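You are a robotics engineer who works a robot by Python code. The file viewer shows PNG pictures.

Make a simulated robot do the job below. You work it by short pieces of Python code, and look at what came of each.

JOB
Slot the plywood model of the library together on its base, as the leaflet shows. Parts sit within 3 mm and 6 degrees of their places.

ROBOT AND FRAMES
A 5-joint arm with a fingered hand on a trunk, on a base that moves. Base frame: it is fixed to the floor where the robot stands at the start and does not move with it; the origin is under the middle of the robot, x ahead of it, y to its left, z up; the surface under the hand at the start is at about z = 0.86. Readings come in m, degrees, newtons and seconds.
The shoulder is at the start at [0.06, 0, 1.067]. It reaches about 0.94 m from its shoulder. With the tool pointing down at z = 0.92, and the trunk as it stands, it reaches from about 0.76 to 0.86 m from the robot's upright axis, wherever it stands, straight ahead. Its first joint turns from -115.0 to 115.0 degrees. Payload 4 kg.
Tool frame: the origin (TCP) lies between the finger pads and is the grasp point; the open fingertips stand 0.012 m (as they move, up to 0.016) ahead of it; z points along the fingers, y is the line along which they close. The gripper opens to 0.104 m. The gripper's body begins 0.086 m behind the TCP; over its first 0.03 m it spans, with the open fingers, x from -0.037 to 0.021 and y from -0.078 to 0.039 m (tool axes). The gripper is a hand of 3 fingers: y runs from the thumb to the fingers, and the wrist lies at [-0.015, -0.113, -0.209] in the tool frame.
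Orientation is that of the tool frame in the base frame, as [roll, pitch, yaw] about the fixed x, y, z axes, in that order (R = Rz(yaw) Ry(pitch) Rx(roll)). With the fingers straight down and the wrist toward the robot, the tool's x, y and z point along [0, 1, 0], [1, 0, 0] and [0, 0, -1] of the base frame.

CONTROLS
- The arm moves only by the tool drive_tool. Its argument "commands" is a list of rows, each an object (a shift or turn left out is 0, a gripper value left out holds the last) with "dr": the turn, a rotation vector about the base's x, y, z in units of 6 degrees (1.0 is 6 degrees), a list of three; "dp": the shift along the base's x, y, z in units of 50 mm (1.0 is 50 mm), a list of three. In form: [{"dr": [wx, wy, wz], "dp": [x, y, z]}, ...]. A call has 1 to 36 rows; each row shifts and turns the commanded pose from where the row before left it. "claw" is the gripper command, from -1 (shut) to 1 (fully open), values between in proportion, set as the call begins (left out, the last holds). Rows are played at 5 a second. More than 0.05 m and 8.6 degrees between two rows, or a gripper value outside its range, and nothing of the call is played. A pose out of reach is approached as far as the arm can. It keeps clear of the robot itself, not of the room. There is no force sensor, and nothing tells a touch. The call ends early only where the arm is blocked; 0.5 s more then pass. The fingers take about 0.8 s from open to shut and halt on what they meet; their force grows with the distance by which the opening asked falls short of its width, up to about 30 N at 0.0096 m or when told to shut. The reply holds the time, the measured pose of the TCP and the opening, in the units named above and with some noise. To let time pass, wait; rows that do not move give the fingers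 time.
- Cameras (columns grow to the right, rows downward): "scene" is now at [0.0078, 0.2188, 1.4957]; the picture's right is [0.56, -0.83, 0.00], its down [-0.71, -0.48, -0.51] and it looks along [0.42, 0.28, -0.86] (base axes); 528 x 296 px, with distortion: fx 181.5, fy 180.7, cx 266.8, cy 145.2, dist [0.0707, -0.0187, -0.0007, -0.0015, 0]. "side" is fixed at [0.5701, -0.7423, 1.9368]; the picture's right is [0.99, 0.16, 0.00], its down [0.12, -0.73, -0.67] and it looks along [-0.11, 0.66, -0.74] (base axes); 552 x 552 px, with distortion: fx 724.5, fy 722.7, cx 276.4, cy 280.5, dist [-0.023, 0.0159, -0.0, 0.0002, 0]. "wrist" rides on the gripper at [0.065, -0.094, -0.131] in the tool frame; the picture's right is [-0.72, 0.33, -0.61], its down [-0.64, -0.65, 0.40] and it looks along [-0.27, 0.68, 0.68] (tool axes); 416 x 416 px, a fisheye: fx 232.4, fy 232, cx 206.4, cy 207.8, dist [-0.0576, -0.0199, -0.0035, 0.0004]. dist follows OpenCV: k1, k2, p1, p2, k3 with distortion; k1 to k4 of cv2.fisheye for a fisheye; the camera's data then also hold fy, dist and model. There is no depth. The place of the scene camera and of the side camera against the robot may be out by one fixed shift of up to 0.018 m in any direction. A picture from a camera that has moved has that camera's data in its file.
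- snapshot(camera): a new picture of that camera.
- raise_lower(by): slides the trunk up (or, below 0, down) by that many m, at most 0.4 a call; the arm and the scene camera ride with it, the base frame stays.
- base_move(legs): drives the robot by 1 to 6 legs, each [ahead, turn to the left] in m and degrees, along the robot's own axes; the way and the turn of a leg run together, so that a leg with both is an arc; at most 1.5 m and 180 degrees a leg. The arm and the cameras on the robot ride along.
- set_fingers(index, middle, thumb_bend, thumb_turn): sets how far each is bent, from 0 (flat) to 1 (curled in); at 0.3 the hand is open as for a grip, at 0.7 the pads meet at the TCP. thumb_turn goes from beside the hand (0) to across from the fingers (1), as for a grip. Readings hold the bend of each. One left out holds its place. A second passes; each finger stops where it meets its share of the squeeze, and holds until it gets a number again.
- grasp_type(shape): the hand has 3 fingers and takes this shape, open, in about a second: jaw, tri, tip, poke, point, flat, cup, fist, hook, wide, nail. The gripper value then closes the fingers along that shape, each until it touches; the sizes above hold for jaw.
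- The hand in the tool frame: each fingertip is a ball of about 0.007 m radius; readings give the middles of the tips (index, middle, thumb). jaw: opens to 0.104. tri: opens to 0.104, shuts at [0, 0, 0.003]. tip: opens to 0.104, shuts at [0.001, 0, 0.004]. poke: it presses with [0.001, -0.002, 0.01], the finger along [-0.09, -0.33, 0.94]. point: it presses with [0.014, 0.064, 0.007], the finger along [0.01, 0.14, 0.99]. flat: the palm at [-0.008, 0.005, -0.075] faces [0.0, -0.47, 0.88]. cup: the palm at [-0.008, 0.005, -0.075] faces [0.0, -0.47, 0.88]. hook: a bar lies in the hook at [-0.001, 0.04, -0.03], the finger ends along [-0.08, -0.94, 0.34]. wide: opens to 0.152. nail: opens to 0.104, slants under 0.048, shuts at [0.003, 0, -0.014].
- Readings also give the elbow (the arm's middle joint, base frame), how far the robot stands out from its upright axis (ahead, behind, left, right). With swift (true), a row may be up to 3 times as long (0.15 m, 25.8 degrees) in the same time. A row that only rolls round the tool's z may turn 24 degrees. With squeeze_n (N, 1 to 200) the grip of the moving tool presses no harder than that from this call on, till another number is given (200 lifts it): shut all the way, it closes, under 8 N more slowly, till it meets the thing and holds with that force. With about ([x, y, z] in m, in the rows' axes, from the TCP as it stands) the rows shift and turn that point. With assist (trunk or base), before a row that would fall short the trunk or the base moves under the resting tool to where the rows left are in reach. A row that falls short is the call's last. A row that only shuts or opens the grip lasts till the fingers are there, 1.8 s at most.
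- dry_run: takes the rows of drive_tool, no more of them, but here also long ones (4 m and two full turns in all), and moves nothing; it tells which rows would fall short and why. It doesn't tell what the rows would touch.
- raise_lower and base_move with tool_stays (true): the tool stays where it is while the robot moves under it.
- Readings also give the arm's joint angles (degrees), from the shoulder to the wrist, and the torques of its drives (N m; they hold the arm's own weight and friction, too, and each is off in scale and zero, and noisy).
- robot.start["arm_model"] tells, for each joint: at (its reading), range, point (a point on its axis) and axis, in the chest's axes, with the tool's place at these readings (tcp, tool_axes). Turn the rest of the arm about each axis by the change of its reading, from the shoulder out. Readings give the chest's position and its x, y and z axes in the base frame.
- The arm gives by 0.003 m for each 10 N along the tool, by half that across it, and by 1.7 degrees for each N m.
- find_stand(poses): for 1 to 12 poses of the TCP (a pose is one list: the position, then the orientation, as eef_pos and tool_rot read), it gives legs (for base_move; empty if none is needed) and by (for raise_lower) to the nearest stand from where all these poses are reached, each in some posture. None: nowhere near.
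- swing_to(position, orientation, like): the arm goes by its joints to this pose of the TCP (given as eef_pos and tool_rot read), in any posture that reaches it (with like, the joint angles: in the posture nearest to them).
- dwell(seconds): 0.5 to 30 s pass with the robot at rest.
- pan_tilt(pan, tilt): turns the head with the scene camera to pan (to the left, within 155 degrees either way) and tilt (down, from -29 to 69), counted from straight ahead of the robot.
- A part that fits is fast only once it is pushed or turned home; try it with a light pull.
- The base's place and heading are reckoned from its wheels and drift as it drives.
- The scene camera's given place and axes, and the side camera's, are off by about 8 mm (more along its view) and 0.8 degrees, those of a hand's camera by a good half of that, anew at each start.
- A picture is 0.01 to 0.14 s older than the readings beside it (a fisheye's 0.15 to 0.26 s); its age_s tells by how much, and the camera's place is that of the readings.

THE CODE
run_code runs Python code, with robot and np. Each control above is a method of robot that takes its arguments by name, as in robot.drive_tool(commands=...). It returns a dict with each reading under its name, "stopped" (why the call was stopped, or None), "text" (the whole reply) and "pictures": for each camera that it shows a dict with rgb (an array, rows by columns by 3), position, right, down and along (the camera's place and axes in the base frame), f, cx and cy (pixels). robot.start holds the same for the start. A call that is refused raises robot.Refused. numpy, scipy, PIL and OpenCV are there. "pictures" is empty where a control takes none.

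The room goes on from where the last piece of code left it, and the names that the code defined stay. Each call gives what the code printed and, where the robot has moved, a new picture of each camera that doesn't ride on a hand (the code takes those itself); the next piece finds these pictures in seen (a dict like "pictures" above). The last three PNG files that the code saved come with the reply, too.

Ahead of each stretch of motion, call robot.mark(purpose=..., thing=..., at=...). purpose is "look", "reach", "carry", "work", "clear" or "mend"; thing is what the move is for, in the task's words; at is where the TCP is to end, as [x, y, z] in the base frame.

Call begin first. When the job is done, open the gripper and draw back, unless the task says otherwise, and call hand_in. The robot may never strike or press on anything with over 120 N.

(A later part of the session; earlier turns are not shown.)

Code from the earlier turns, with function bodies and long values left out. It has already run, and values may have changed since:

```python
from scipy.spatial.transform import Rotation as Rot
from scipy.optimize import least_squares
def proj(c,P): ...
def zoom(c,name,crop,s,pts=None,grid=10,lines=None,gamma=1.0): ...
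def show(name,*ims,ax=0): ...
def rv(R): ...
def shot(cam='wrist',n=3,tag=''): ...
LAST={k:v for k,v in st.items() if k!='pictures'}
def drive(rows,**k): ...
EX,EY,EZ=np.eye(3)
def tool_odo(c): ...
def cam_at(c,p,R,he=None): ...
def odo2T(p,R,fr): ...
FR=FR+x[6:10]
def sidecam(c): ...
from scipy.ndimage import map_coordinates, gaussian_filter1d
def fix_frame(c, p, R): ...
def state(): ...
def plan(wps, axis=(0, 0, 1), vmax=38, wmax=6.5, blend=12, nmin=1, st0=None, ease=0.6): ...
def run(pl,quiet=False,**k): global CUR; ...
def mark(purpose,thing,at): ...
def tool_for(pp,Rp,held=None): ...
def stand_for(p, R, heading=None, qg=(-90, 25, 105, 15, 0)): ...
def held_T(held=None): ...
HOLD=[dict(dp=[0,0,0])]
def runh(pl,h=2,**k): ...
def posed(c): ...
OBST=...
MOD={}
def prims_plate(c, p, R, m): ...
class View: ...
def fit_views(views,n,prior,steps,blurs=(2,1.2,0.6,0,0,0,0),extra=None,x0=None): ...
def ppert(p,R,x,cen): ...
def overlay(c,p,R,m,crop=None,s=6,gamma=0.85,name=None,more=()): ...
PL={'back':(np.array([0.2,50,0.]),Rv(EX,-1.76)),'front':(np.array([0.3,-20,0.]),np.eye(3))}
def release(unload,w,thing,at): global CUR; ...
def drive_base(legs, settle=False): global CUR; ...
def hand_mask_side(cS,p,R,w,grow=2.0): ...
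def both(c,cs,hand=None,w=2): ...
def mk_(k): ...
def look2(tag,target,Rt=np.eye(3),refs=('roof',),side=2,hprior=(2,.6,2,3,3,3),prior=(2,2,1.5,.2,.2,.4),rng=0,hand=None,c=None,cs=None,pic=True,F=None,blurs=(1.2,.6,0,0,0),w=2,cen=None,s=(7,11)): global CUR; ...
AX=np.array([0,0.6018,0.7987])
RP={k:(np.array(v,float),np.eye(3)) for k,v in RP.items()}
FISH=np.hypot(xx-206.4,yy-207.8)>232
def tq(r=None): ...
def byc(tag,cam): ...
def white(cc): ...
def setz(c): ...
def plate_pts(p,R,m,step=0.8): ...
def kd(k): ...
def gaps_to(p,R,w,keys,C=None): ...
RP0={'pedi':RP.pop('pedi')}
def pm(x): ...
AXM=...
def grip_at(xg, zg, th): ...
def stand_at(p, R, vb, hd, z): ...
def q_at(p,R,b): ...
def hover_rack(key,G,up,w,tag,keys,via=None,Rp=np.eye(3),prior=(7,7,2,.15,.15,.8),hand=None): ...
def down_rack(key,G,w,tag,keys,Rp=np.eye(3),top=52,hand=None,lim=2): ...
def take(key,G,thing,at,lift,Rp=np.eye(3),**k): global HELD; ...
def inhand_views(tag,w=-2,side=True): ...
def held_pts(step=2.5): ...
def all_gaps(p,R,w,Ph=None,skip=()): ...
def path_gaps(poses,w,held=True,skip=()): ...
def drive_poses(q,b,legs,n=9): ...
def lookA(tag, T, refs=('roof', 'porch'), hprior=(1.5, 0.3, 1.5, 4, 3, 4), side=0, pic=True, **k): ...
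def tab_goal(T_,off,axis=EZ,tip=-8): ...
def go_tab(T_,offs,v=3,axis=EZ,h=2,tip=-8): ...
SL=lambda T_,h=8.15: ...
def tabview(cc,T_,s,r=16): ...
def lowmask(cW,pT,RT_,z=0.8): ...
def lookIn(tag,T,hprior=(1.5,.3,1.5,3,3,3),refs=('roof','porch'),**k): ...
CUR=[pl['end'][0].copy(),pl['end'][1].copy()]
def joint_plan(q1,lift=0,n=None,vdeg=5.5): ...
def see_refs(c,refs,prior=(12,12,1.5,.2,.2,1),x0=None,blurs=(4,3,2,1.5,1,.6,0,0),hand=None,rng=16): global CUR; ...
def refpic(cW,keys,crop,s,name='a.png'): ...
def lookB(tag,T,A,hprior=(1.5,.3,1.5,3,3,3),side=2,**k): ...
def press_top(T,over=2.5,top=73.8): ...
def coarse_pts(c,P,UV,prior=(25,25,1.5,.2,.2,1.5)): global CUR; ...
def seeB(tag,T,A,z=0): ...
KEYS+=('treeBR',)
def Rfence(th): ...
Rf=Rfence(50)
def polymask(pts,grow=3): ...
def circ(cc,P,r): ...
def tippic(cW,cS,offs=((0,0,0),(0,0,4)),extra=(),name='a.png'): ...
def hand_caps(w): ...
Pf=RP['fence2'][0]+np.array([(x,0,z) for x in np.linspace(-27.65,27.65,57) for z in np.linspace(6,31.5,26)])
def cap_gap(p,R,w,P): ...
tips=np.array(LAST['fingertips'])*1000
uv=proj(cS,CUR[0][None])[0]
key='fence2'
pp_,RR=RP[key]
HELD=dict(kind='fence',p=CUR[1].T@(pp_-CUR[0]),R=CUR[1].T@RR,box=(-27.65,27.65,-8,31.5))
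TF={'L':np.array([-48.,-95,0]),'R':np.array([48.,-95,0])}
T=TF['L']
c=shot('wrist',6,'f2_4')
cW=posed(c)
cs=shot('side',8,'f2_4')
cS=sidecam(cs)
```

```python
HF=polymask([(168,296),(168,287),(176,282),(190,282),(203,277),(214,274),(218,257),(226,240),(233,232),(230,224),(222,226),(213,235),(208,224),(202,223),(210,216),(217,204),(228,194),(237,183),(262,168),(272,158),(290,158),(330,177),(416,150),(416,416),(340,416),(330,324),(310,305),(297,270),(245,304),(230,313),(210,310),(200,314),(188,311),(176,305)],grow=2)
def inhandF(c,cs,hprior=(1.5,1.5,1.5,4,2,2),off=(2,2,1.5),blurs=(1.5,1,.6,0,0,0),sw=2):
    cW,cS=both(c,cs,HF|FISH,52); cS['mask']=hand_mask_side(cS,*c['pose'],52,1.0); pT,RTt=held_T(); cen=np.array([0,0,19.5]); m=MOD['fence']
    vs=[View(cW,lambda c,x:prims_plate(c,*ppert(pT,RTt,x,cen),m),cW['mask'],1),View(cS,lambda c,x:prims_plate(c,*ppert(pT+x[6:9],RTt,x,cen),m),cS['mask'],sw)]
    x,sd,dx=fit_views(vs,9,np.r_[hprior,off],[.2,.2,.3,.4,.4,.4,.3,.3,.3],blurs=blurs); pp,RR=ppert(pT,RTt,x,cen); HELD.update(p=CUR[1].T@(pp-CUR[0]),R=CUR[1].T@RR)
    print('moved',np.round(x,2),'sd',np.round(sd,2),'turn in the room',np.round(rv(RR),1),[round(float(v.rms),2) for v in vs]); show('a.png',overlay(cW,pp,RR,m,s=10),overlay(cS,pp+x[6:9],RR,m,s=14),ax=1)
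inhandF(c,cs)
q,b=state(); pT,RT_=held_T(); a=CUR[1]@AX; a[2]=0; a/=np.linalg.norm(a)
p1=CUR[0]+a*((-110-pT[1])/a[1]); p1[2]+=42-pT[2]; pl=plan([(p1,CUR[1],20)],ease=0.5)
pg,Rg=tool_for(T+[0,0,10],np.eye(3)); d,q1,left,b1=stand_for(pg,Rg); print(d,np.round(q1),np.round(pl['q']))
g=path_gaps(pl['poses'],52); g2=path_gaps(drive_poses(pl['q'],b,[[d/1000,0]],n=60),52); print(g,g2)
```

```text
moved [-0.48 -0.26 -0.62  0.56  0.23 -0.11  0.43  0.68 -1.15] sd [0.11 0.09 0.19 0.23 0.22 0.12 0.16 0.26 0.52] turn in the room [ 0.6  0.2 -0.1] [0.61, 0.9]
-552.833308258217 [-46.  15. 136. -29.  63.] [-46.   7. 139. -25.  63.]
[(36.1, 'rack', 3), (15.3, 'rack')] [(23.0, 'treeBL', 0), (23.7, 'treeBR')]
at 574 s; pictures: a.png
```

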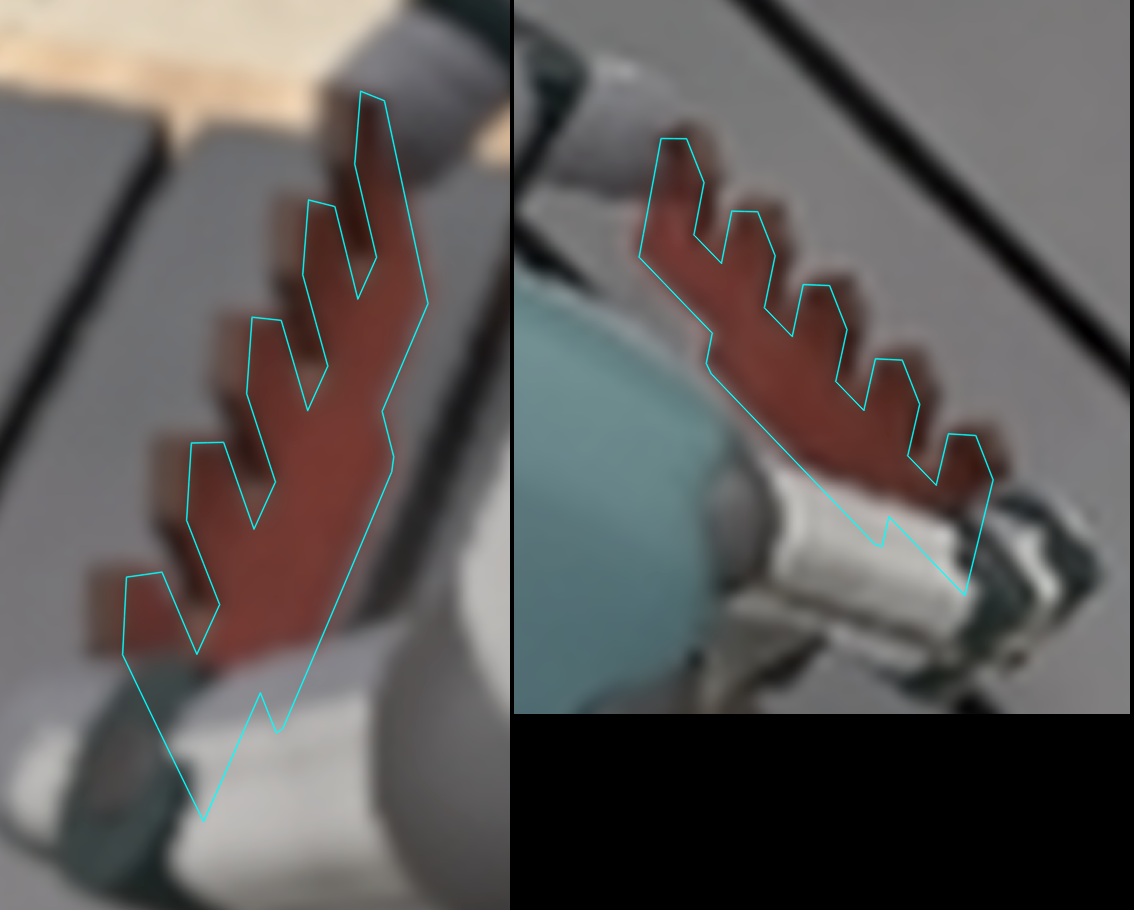

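```python
for w_ in(52,62): 
    pe,Re=tool_for(T,np.eye(3)); print(all_gaps(pe,Re,w_),gaps_to(pe,Re,w_,['treeAL','treeBL','porch']))
run(pl); d,q1,left,b1=stand_for(pg,Rg); drive_base([[d/1000,0]]); print(LAST['opening'],held_T()[0])
c=shot('wrist',6,'f2_5'); c['pose']=tuple(CUR); cW=posed(c); cW['up']=EZ
L=[(proj(cW,SL(TF[k],15.15)),(255,0,0)) for k in 'LR']+[(np.vstack([u,u[:1]]),(0,255,255)) for l,u in prims_plate(cW,*held_T(),MOD['fence']) if l==1]
for k in ('roof','porch','treeAL','treeAR'): L+=[(np.vstack([u,u[:1]]),(255,255,0)) for l,u in mk_(k).get('primf',prims_plate)(cW,*PL[k],mk_(k)) if l in(1,4)]
show('a.png',zoom(cW,None,(20,100,300,400),3.5,grid=0,gamma=.85,lines=L))
```

```text
[(10.3, 'treeBL', 0)] {'treeAL': (22.7, 0), 'treeBL': (10.3, 0), 'porch': (36.5, 4)}
[(6.3, 'treeBL', 0)] {'treeAL': (22.8, 0), 'treeBL': (6.3, 0), 'porch': (36.5, 4)}
aim [ 490.9 -115.2   66.9] left -0.00 rows 5
t 575.4 eef [ 490.2 -114.    67.1] [-179.8, -50.1, 41.6] open 0.0491 q [-46.3, 6.8, 139.1, -25.0, 63.3] tq [-0.62, -11.68, -6.81, -0.74, 0.11] base [0.0293, -0.1561, -48.7] chestz 1.0013
by legs [ -61.9 -112.3   66.9] by wheels [ -62.5 -107.7   66.7] heading diff -0.23
0.0491 [ -63.07095263 -104.80479268   41.89101828]
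at 579 s; pictures: scene, side, a.png
```

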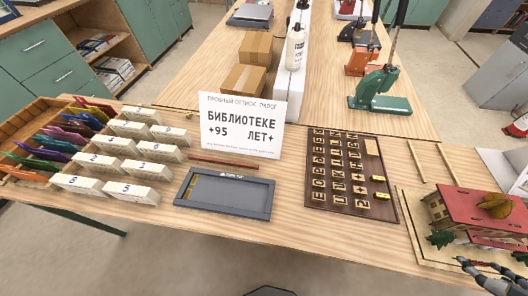

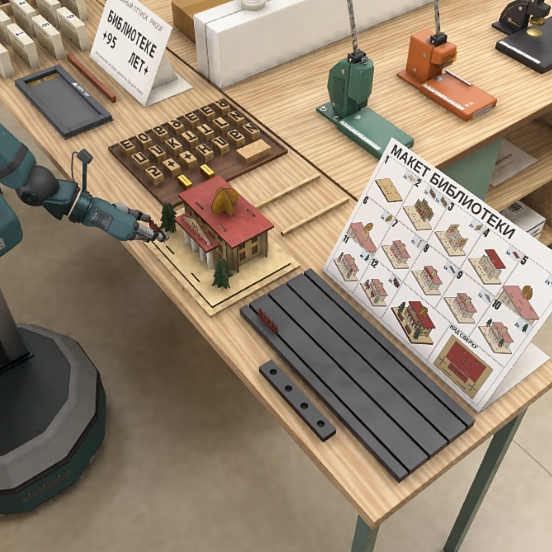

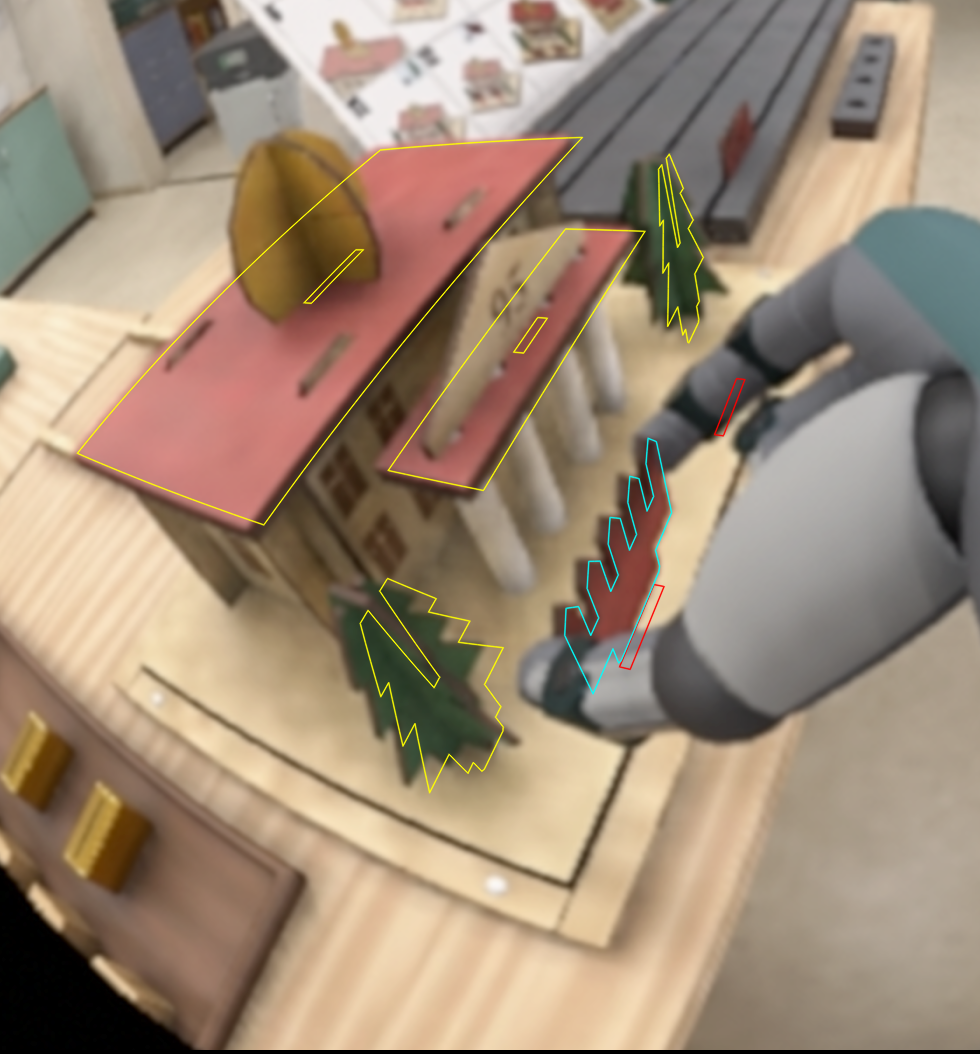

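```python
cW=see_refs(c,('roof','porch'),prior=(8,8,1.5,.2,.2,.8),hand=HF,rng=10); print(held_T()[0])
p,R,left=tab_goal(T,(0,0,7),EZ); print(left)
pl=plan([(p+[-2,-3,10],R,12),(p,R,7)],ease=0.4,blend=5); g=path_gaps(pl['poses'],52); print(g); assert g[0][0]>5; runh(pl,2)
def lookF(tag,T,side=2,hprior=(.7,.7,.7,2.5,1,1),low=False,**k):
    c=shot('wrist',6,tag); po,Ro=odo2T(*tool_odo(c),FR); cW=cam_at(c,po,Ro); pT,RT_=po+Ro@HELD['p'],Ro@HELD['R']
    c,cW=look2(tag,T,c=c,refs=('roof','porch'),hand=HF,hp_=HF|FISH|(lowmask(cW,pT,RT_,T[2]+3) if low else False),side=side,pic=False,hprior=hprior,cen=np.array([0,0,19.5]),w=52,**k); pT,RT_=held_T()
    print('tab tip off',np.round(pT+RT_@[0,0,-8]-T,2),list(c['ob'])); ims=[]
    for cc,s in[(cW,8)]+([(sidecam(byc(tag,'side')),11)] if side else []):
        cc['up']=EZ; L=[(np.vstack([u,u[:1]]),(0,255,255)) for l,u in prims_plate(cc,pT,RT_,MOD['fence']) if l==1]+[(proj(cc,SL(T,15.15)),(255,255,0))]
        uv=np.vstack([u for u,_ in L]); crop=tuple(np.r_[np.floor(uv.min(0))-8,np.ceil(uv.max(0))+8].astype(int)); s=min(s,460/(crop[2]-crop[0]))
        ims+=[zoom(cc,None,crop,s,grid=0,gamma=.8,lines=l_) for l_ in(None,L)]
    show('a.png',*ims,ax=1); return c,cW
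c,cW=lookF('f2_6',T,blurs=(2,1.5,1,.6,0,0,0))
```

```text
coarse (np.float64(1.2104742230640793), np.int64(-2), np.int64(-8))
tool [ -60.87 -114.58   66.57] corr [ 1.68 -4.24  0.15  0.22  0.4   0.06] sd [0.11 0.14 0.13 0.05 0.04 0.04] [0.97, 1.4]
[ -61.89895467 -109.26799313   41.66421875]
0.46640524179272513
[(12.1, 'treeBL', 0), (7.0, 'base')]
aim [-47.2 -99.9  40. ] left 0.00 rows 7
t 580.4 eef [-46.9 -99.4  40.2] [179.4, -49.4, 42.7] open 0.0489 q [-46.4, 13.6, 136.0, -28.6, 62.4] tq [-0.45, -13.76, -6.42, -0.9, 0.05] base [-0.3341, 0.2706, -49.4] chestz 0.9997
tool [-46.42 -99.58  40.16] corr [ 1.08 -0.44  0.05] [ 0.29  0.44 -0.35] marks 0 | in hand moved [-0.36 -0.26  0.15  0.52 -1.47  0.67] rms [0.79, 1.14, 1.56, 1.58]
part off [ 0.91  0.44 15.36] [ 0.9  -1.52  0.92]
tab tip off [1.12 0.57 7.36] []
at 580 s; pictures: scene, side, a.png
```

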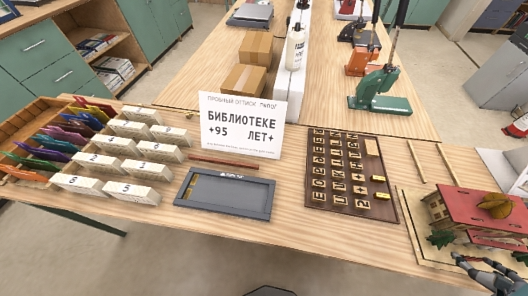

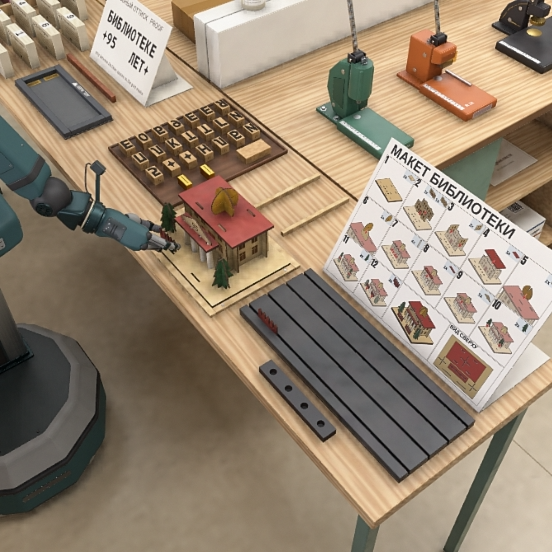

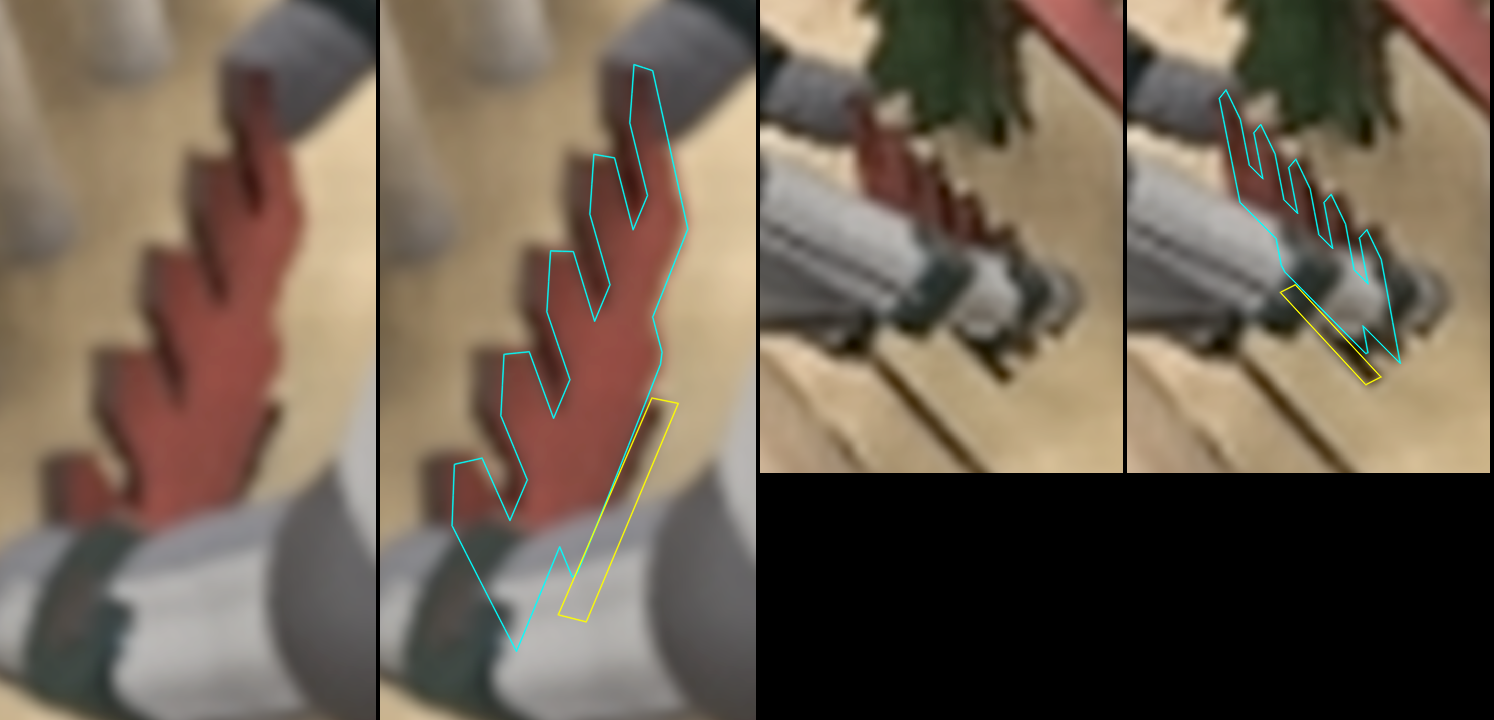

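```python
from scipy.special import erf
def slot_prof(cW,T,us,plot=True):
    vv=np.arange(-8,7.01,0.25); I=(cW['rgb'].astype(float)/255)
    P=np.array([[[T[0]+u,T[1]+v,T[2]] for v in vv] for u in us]); uv=proj(cW,P)
    return vv,np.stack([map_coordinates(I[...,k],[uv[...,1],uv[...,0]],order=3).mean(0) for k in range(3)],1)
def fit_slot(cW,T,us,sig=None):
    vv,Y=slot_prof(cW,T,us); 
    def mod(x):
        v0,v1,s=x[:3]; S=lambda a:(0.5+0.5*erf((vv-a)/(s*1.4142)))[:,None]; pl_,fe,sl=x[3:6],x[6:9],x[9:12]; pl2=pl_*(1+x[12]*vv[:,None]); vb=min(v0+3.3,v1)
        return pl2*(1-S(v0))+sl*(S(v0)-S(vb))+pl2*(S(vb)-S(v1))+fe*S(v1)
    x0=np.r_[-1.6,1.5,.8,Y[:6].mean(0),Y[-6:].mean(0),SLC,0]
    s=least_squares(lambda x:np.r_[(mod(x)-Y).ravel()/0.01,(x[9:12]-SLC)/0.02,x[12]/0.02],x0); return s.x,np.sqrt(np.mean(s.fun**2)),vv,Y,mod(s.x)
# the slot's colour and the blur, from a picture where the right fence slot lies open
c0=byc('tB2_4','wrist'); c0W=posed(c0); vv,Y0=slot_prof(c0W,TF['R'],np.arange(-10,10.1,1)); print(np.round(Y0[::3,0],2))
def m0(x): S=lambda a:(0.5+0.5*erf((vv-a)/(x[1]*1.4142)))[:,None]; return x[2:5]*(1-S(x[0])+S(x[0]+3.3))+x[5:8]*(S(x[0])-S(x[0]+3.3))
s=least_squares(lambda x:(m0(x)-Y0).ravel(),np.r_[-1.6,1,Y0[0],.1,.1,.1]); print(np.round(s.x,2)); SLC=np.array([.2,.14,.06])
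x,rms,vv,Y,M=fit_slot(cW,T,np.arange(3,12.1,1)); print(np.round(x,2),rms); print(np.round(np.c_[vv,Y,M][::2],2))
pT,RT_=held_T(); e=pT+RT_@[3,-1.4,-8]; C=cW['position']; print('tab edge on the plate, by the fit',np.round(C+(e-C)*(C[2]/(C[2]-e[2]))-T,2))
```

```text
[0.82 0.82 0.82 0.82 0.82 0.82 0.8  0.74 0.64 0.48 0.33 0.29 0.37 0.52
 0.64 0.72 0.75 0.76 0.75 0.75 0.75]
[-1.45  0.96  0.79  0.69  0.53  0.26  0.2   0.11]
[-0.72  1.67  1.19  0.79  0.71  0.56  0.47  0.22  0.19  0.17  0.11  0.07
  0.04] 1.2433024591601296
[[-8.    0.47  0.43  0.37  0.51  0.45  0.36]
 [-7.5   0.49  0.45  0.37  0.53  0.47  0.37]
 [-7.    0.53  0.47  0.39  0.54  0.48  0.38]
 [-6.5   0.57  0.51  0.41  0.56  0.5   0.4 ]
 [-6.    0.6   0.53  0.42  0.58  0.52  0.41]
 [-5.5   0.63  0.55  0.44  0.6   0.53  0.42]
 [-5.    0.64  0.57  0.45  0.62  0.55  0.43]
 [-4.5   0.65  0.57  0.45  0.63  0.56  0.45]
 [-4.    0.66  0.58  0.45  0.65  0.58  0.46]
 [-3.5   0.66  0.58  0.45  0.66  0.59  0.47]
 [-3.    0.66  0.58  0.45  0.67  0.6   0.47]
 [-2.5   0.65  0.58  0.45  0.67  0.59  0.47]
 [-2.    0.63  0.56  0.44  0.64  0.57  0.45]
 [-1.5   0.6   0.53  0.41  0.6   0.52  0.41]
 [-1.    0.53  0.46  0.36  0.52  0.45  0.35]
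 [-0.5   0.45  0.38  0.29  0.44  0.36  0.28]
 [ 0.    0.36  0.28  0.21  0.36  0.28  0.22]
 [ 0.5   0.31  0.21  0.15  0.32  0.22  0.17]
 [ 1.    0.3   0.18  0.13  0.3   0.19  0.14]
 [ 1.5   0.32  0.18  0.14  0.32  0.18  0.14]
 [ 2.    0.37  0.19  0.16  0.36  0.19  0.15]
 [ 2.5   0.4   0.21  0.18  0.4   0.2   0.16]
 [ 3.    0.42  0.21  0.18  0.43  0.21  0.17]
 [ 3.5   0.44  0.21  0.18  0.45  0.21  0.18]
 [ 4.    0.45  0.21  0.18  0.46  0.22  0.19]
 [ 4.5   0.46  0.21  0.18  0.46  0.22  0.19]
 [ 5.    0.46  0.22  0.19  0.47  0.22  0.19]
 [ 5.5   0.47  0.22  0.19  0.47  0.22  0.19]
 [ 6.    0.47  0.22  0.19  0.47  0.22  0.19]
 [ 6.5   0.47  0.22  0.19  0.47  0.22  0.19]
 [ 7.    0.47  0.22  0.19  0.47  0.22  0.19]]
tab edge on the plate, by the fit [8.38 2.11 0.  ]
at 580 s; pictures: none, as the robot has not moved
```

```python
cc=byc('f2_4','wrist'); keepCUR=[CUR[0].copy(),CUR[1].copy()]; H6=dict(HELD)
CUR=[cc['pose'][0].copy(),cc['pose'][1].copy()]; pp_,RR=RP0['fence2']; inhandF(cc,byc('f2_4','side'),hprior=(2,2,2,4,3,3),blurs=(1.5,1,.6,0,0,0,0)); HF2=dict(HELD); CUR=keepCUR
def lookS(tag,T,us=np.arange(3,12.1,1),hprior=(.4,.4,.3,2,.4,.4),c=None):
    global CUR
    c=c or shot('wrist',8,tag); cW=see_refs(c,('roof','porch'),prior=(1,1,.6,.2,.2,.3),hand=HF,rng=0,blurs=(1.2,1,.8,.6,.6,0,0))
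    x,rms,vv,Y,M=fit_slot(cW,T,us); dv=x[0]+1.5; p,R=CUR; p=p-[0,dv,0]; fix_frame(c,p,R); CUR=[p,R]; c['pose']=(p,R); cW=posed(c); cW['up']=EZ
    pT,RT_=held_T(); cen=np.array([0,0,19.5]); vs=[View(cW,lambda cc,x:prims_plate(cc,*ppert(pT,RT_,x,cen),MOD['fence']),HF|FISH,1)]
    y,sd,dx=fit_views(vs,6,hprior,[.2,.2,.3,.4,.4,.4],blurs=(1,.6,0,0,0)); pp,RR=ppert(pT,RT_,y,cen); HELD.update(p=R.T@(pp-p),R=R.T@RR)
    e=pp+RR@[7,-1.4,-8]; C=cW['position']; ep=(C+(e-C)*(C[2]/(C[2]-e[2]))-T)[1]
    print('slot edge %.2f -> frame shift %.2f; strip seen %.2f, by the fit %.2f'%(x[0],dv,x[1]-x[0],ep+1.5),'in hand',np.round(y,2),'\ntab tip off',np.round(pp+RR@[0,0,-8]-T,2),np.round(rv(RR),2))
    L=[(np.vstack([u,u[:1]]),(0,255,255)) for l,u in prims_plate(cW,pp,RR,MOD['fence']) if l==1]+[(proj(cW,SL(T,15.15)),(255,255,0))]
    uv=np.vstack([u for u,_ in L]); crop=tuple(np.r_[np.floor(uv.min(0))-8,np.ceil(uv.max(0))+8].astype(int)); show('a.png',*[zoom(cW,None,crop,11,grid=0,gamma=.8,lines=l_) for l_ in(None,L)],ax=1); return c,cW
c,cW=lookS('f2_7',T)
```

```text
moved [-0.29 -0.17  0.84 -0.07  1.61 -0.57  1.46  0.65 -1.31] sd [0.12 0.08 0.2  0.22 0.24 0.14 0.16 0.26 0.49] turn in the room [ 1.   0.4 -0. ] [0.61, 0.91]
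tool [ -46.06 -100.01   40.56] corr [ 0.36 -0.42  0.44  0.19  0.55  0.16] sd [0.1  0.11 0.09 0.04 0.03 0.04] [1.05, 1.55]
slot edge -1.05 -> frame shift 0.45; strip seen 2.43, by the fit 2.90 in hand [-0.29 -0.2  -0.06  0.24 -1.01  0.59] 
tab tip off [ 0.52 -0.67  8.52] [ 0.97 -0.8   1.1 ]
at 580 s; pictures: a.png
```

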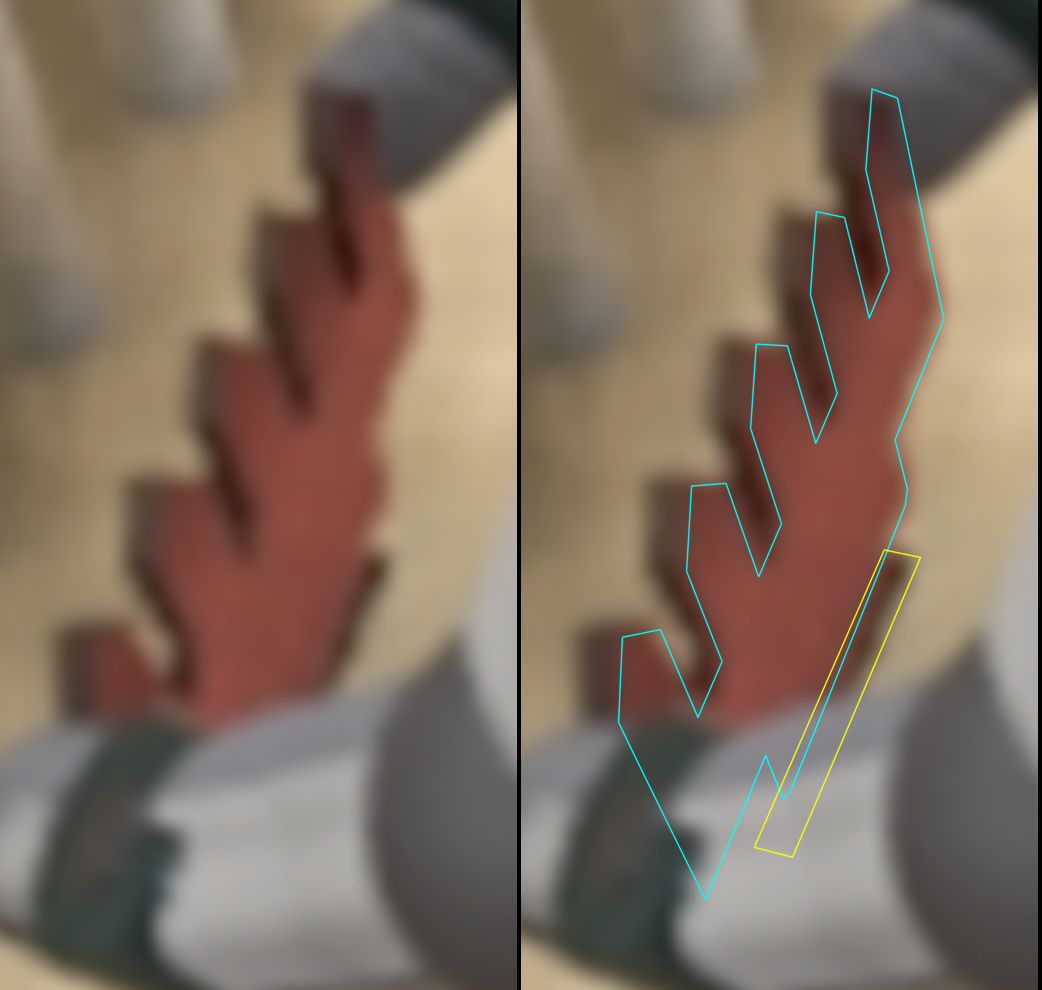

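```python
tipT=HELD['p']+HELD['R']@[0,0,-8]; Rm=Rot.from_matrix([HELD['R'],HF2['R']]).mean().as_matrix(); HELD.update(R=Rm,p=tipT-Rm@[0,0,-8])
print(tab_goal(T,(0,0.15,2.5),EZ)[2],tab_goal(T,(0,0.15,2.5),AXM)[2])
go_tab(T,[(0,0.15,2.6)],axis=EZ)
c,cW=lookS('f2_8',T,us=np.arange(1,10.1,1),hprior=(.3,.3,.2,1.5,.2,.2)); print(tq())
```

```text
1.1605469382761564 1.0939731668842756
aim [-46.4 -99.1  34.7] left -0.00 rows 5
t 581.5 eef [-46.8 -99.6  35.8] [-179.9, -48.5, 42.3] open 0.049 q [-46.5, 14.4, 135.5, -27.9, 62.0] tq [-0.05, -15.26, -6.0, -0.8, 0.01] base [-0.3341, 0.2706, -49.4] chestz 0.9997
tool [-46.28 -99.48  35.2 ] corr [ 0.16  0.64 -0.36 -0.37  0.62  0.2 ] sd [0.08 0.13 0.11 0.04 0.03 0.05] [1.11, 1.54]
slot edge -1.36 -> frame shift 0.14; strip seen 1.65, by the fit 0.59 in hand [-0.31  0.31  0.01 -0.88 -0.21  0.05] 
tab tip off [-0.21 -0.79  3.07] [-1.48 -0.03  1.29]
[-5.000e-02 -1.526e+01 -6.000e+00 -8.000e-01  1.000e-02]
at 582 s; pictures: scene, side, a.png
```

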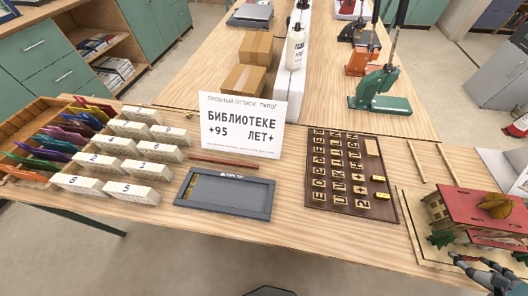

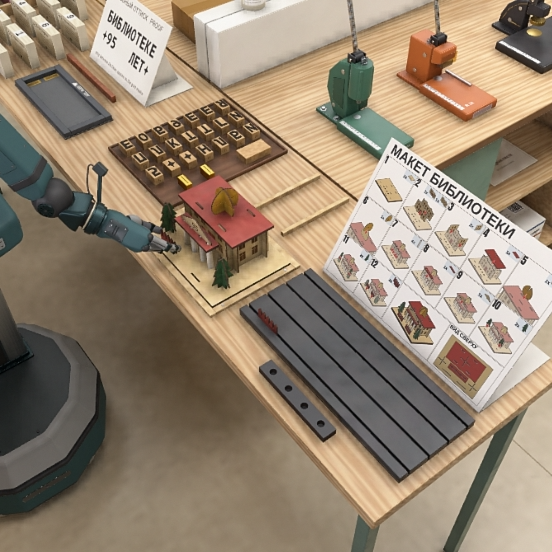

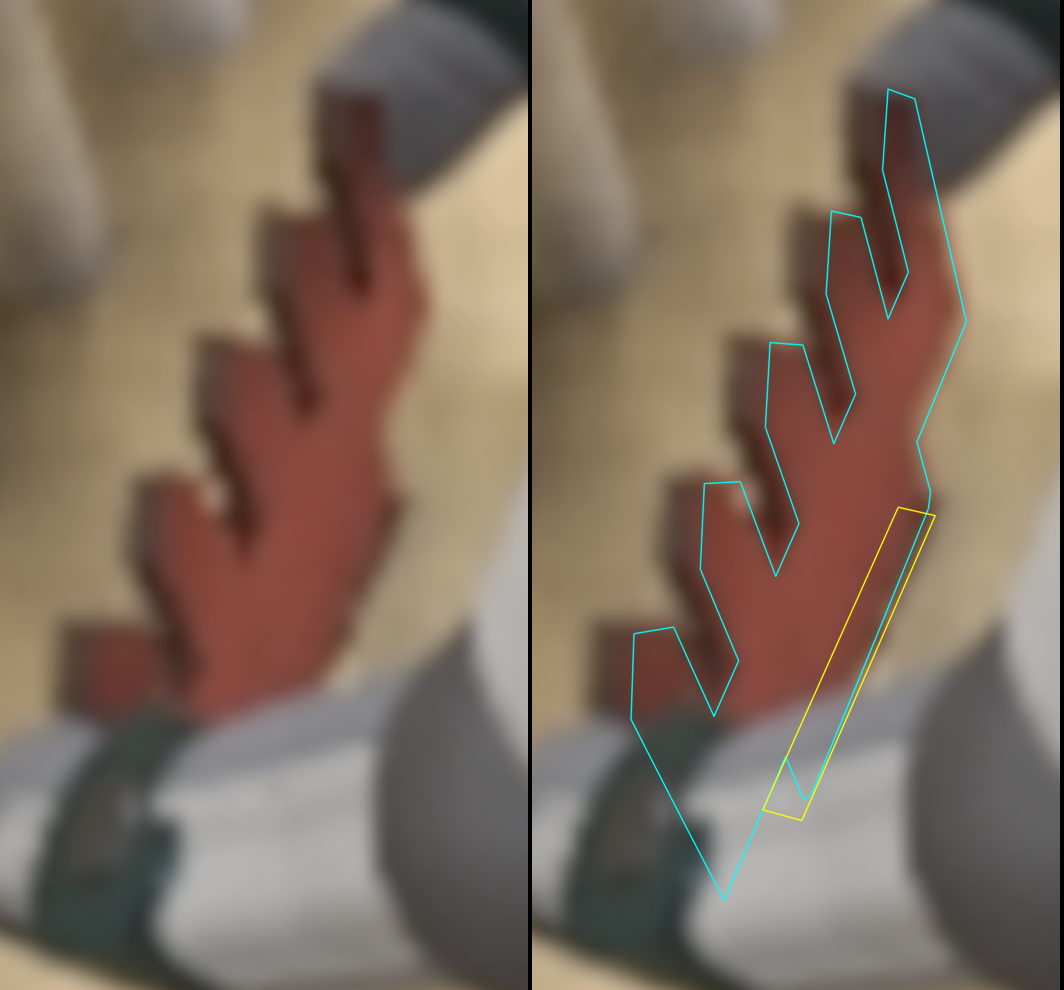

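```python
HELD.update(R=Rm,p=tipT-Rm@[0,0,-8]); pT,RT_=held_T(); print(np.round(pT+RT_@[0,0,-8]-T,2),np.round(rv(RT_),2))
AXF=np.array([-0.9,0,0.44]); 
for ax in (EX,AXF/np.linalg.norm(AXF),np.array([0.9,0,0.44])/np.hypot(.9,.44)):
    p,R,left=tab_goal(T,(0,0,1),ax); print(np.round(ax,2),round(left,2),np.round(rv(R@HELD['R']),2))
```

```text
[ 0.   -0.67  3.06] [-0.6   0.19  1.23]
[1. 0. 0.] 2.31 [2.31 0.   0.  ]
[-0.9   0.    0.44] 4.41 [-3.97 -0.    1.94]
[0.9  0.   0.44] 1.25 [ 1.12 -0.    0.55]
at 582 s; pictures: none, as the robot has not moved
```

```python
AXF=np.array([0.9,0,0.44])/np.hypot(.9,.44); mark('work','fence',CUR[0]-[0,0,11]); t0=tq().copy()
go_tab(T,[(0,-0.35,1.2),(0,-0.35,-3.8)],axis=AXF,v=2); print(tq()-t0,LAST['opening'],LAST['fingertips'])
def seeF(tag,T):
    c=shot('wrist',8,tag); cW=see_refs(c,('roof','porch'),prior=(1,1,1,.2,.2,.3),hand=HF,rng=0,blurs=(1.2,1,.8,.6,.6,0,0)); cW['up']=EZ; cS=sidecam(shot('side',8,tag)); cS['up']=EZ; ims=[]
    pT,RT_=held_T() if HELD else (T,np.eye(3)); print('by the old grip',np.round(pT-T,2),np.round(rv(RT_),2))
    for cc,s in((cW,8),(cS,11)):
        L=[(np.vstack([u,u[:1]]),(0,255,255)) for l,u in prims_plate(cc,pT,RT_,MOD['fence']) if l==1]+[(proj(cc,SL(T,15.15)),(255,255,0))]
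        uv=np.vstack([u for u,_ in L]); crop=tuple(np.r_[np.floor(uv.min(0))-8,np.ceil(uv.max(0))+8].astype(int)); s=min(s,460/(crop[2]-crop[0]))
        ims+=[zoom(cc,None,crop,s,grid=0,gamma=.8,lines=l_) for l_ in(None,L)]
    show('a.png',*ims,ax=1); return c,cW
c,cW=seeF('f2_9',T)
```

```text
aim [ -46.4 -100.3   28.2] left 0.00 rows 7
t 583.0 eef [ -47.3 -100.    27.2] [180.0, -49.7, 41.9] open 0.049 q [-46.5, 15.8, 136.2, -31.0, 63.0] tq [-0.75, -14.59, -5.32, -0.68, 0.0] base [-0.3341, 0.2706, -49.5] chestz 0.9997
[-0.7   0.67  0.68  0.12 -0.01] 0.049 [[-0.0002, 0.0312, 0.0036], [-0.0093, -0.0027, -0.0595], [0.0001, -0.0347, 0.0025]]
tool [-47.32 -98.99  27.63] corr [-0.52  0.95  0.61  0.2   0.48 -0.3 ] sd [0.09 0.11 0.09 0.04 0.03 0.04] [1.19, 1.45]
by the old grip [-0.87  0.82  3.63] [ 1.18 -0.01  0.41]
at 583 s; pictures: scene, side, a.png
```

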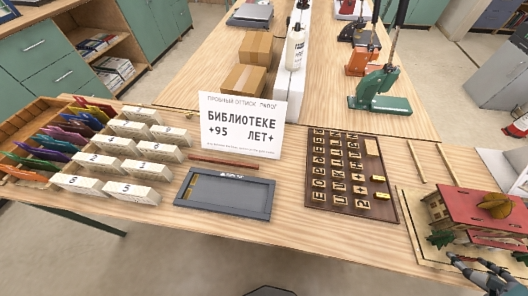

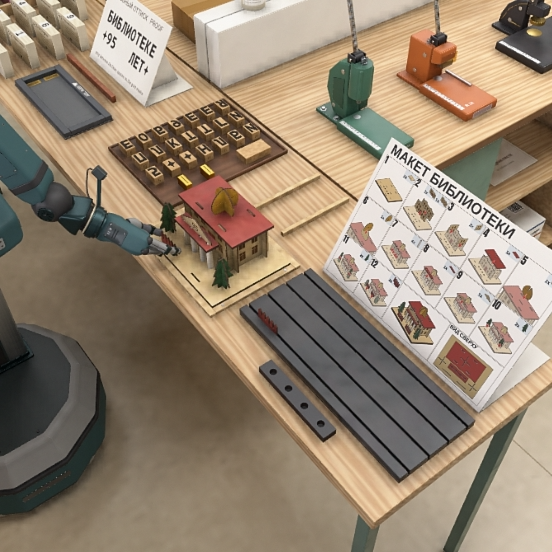

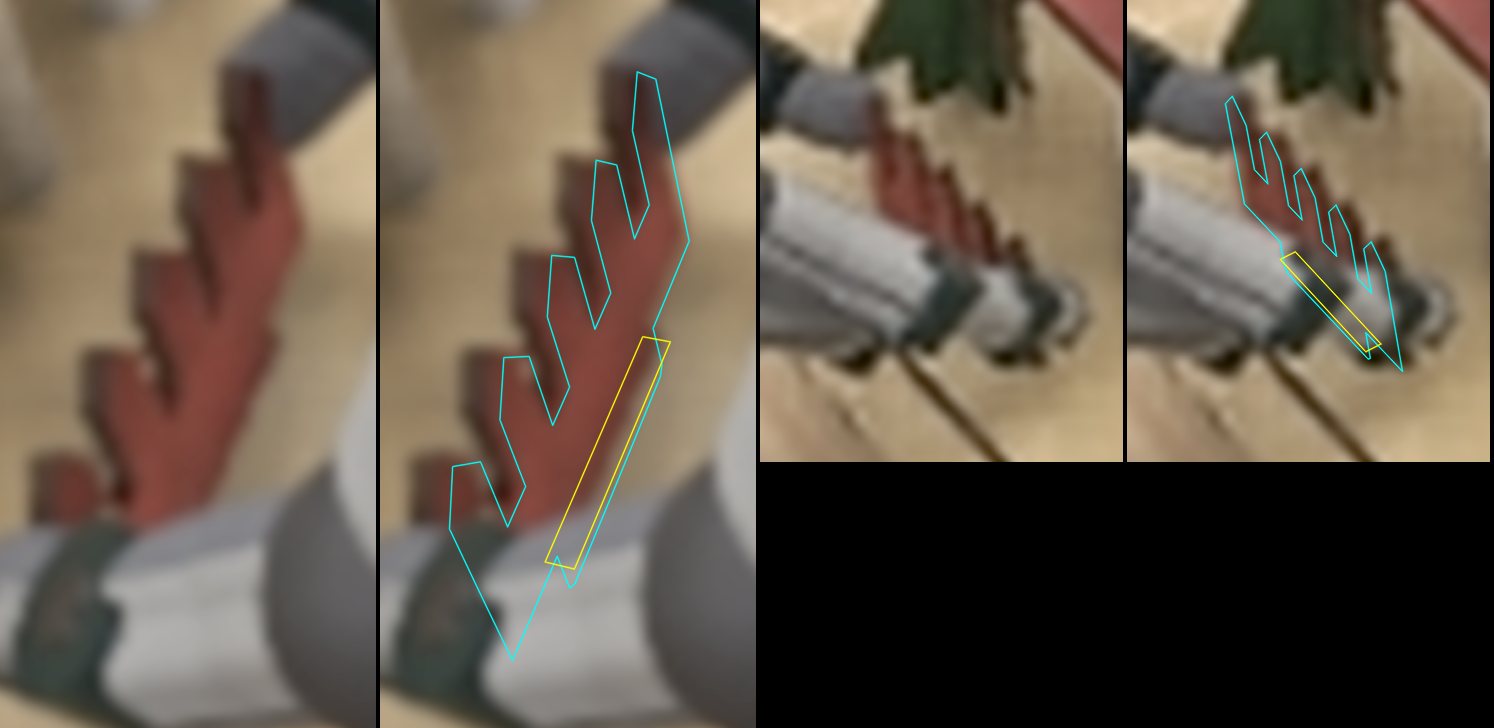

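```python
t0=tq().copy(); p=CUR[0]+[0.4,0.2,-6.2]; g=all_gaps(p,CUR[1],52); print(g)
runh(plan([(p,CUR[1],1.8)],ease=0.2),2); print(tq()-t0,LAST['opening'],LAST['fingertips'])
c,cW=seeF('f2_10',T)
```

```text
[(9.2, 'base', 3)]
aim [-46.9 -98.8  21.4] left -0.02 rows 6
t 584.3 eef [-47.  -98.4  22.6] [180.0, -49.7, 41.9] open 0.049 q [-46.5, 16.7, 136.2, -32.0, 63.0] tq [-0.9, -13.41, -4.03, -0.26, -0.09] base [-0.3341, 0.2706, -49.5] chestz 0.9997
[-0.15  1.18  1.29  0.42 -0.09] 0.049 [[-0.0002, 0.0312, 0.0036], [-0.0093, -0.0027, -0.0595], [0.0001, -0.0347, 0.0025]]
tool [-47.45 -98.84  22.35] corr [-0.15 -0.11  0.09  0.28  0.55 -0.03] sd [0.09 0.11 0.08 0.03 0.03 0.04] [1.31, 1.38]
by the old grip [-1.02  1.02 -1.65] [1.29 0.03 0.4 ]
at 584 s; pictures: scene, side, a.png
```

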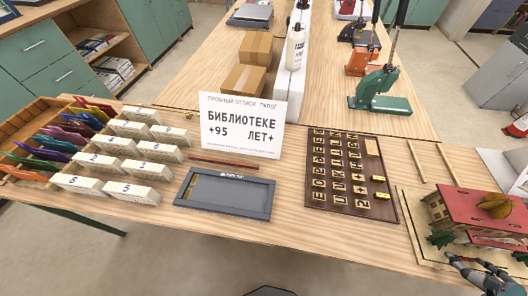

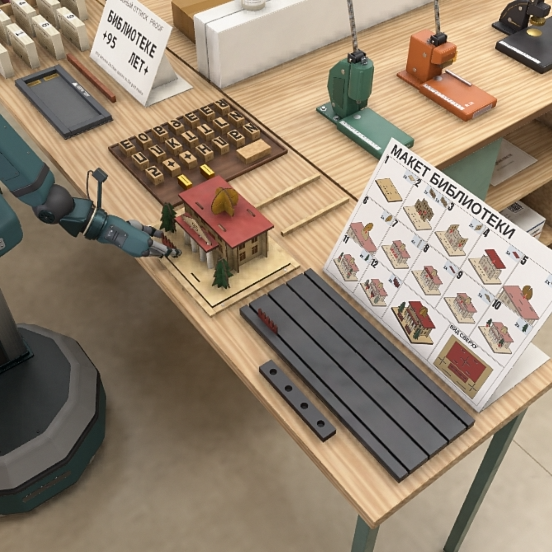

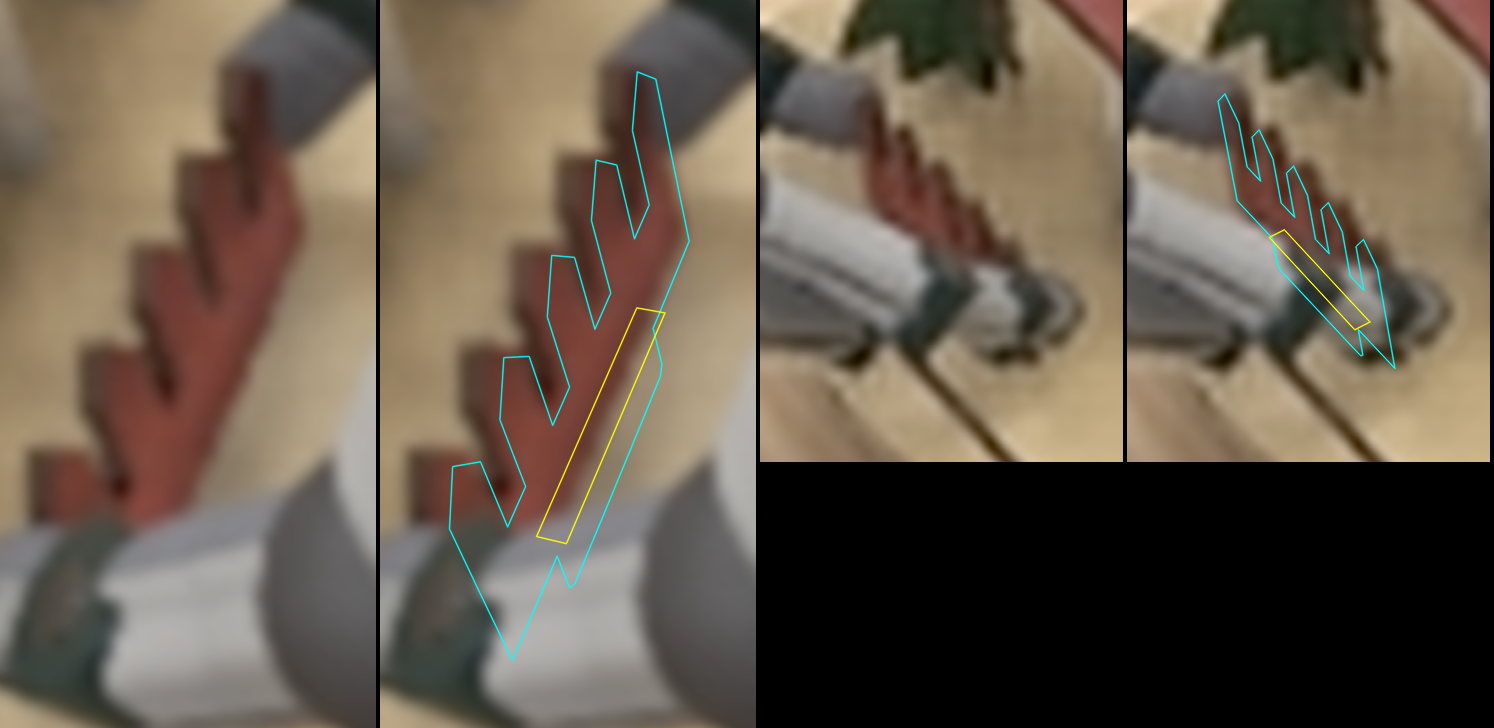

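```python
HF_L=dict(HELD); pu=CUR[0]+[-12,-14,44]
release(1.3,63,'fence',pu); HELD=None; PL['fenceL']=(TF['L'].copy(),np.eye(3)); print(LAST['opening'],LAST['fingertips'])
pl=plan([(CUR[0]+[-2,-4,16],None,7),(pu,None,16)],ease=0.3,blend=6); print(path_gaps(pl['poses'],63,held=False)); KEYS+=('fenceL',)
print(np.min([cap_gap(p,R,63,Pf-RP0['fence2'][0]+TF['L']) for p,R in pl['poses']],0))
run(dict(pl,rows=HOLD+pl['rows']))
GF=dict(R=Rf.T,p=np.array([0,-0.8,7.6])-Rf.T@[0,0,19.0])
pg,Rg=tool_for(RP['fence1'][0],np.eye(3),GF); d,q1,left,b1=stand_for(pg,Rg); q,b=state(); g2=path_gaps(drive_poses(q,b,[[d/1000,0]],n=40),63,held=False); print(d,g2); assert g2[0][0]>12
mark('reach','fence',pg); drive_base([[d/1000,0]])
cs=shot('side',8,'fL'); cS=sidecam(cs); cS['up']=EZ; show('b.png',overlay(cS,*PL['fenceL'],MOD['fence'],s=14),zoom(cS,None,(130,170,290,320),5,grid=0),ax=1)
```

```text
0.0647 [[0.0002, 0.0387, 0.0045], [-0.0088, -0.004, -0.0496], [-0.0004, -0.0401, 0.0025]]
[(4.3, 'treeBL', 0)]
[  3.3  12.2  35.1   2.7  14.2  30.6  23.2  21.7  26.4  64.5  90.5 137.9
 146.2]
aim [ -59.5 -112.8   66.3] left -0.11 rows 6
t 587.5 eef [ -59.2 -113.1   66.4] [179.9, -49.8, 41.8] open 0.0641 q [-46.3, 7.2, 138.8, -24.9, 62.9] tq [-0.23, -11.73, -6.47, -0.76, 0.01] base [-0.3341, 0.2706, -49.4] chestz 0.9997
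234.6362014871928 [(23.4, 'treeBL', 0)]
by legs [ 175.2 -113.9   66.3] by wheels [ 177.7 -114.7   66. ] heading diff -0.22
at 589 s; pictures: scene, side, b.png
```

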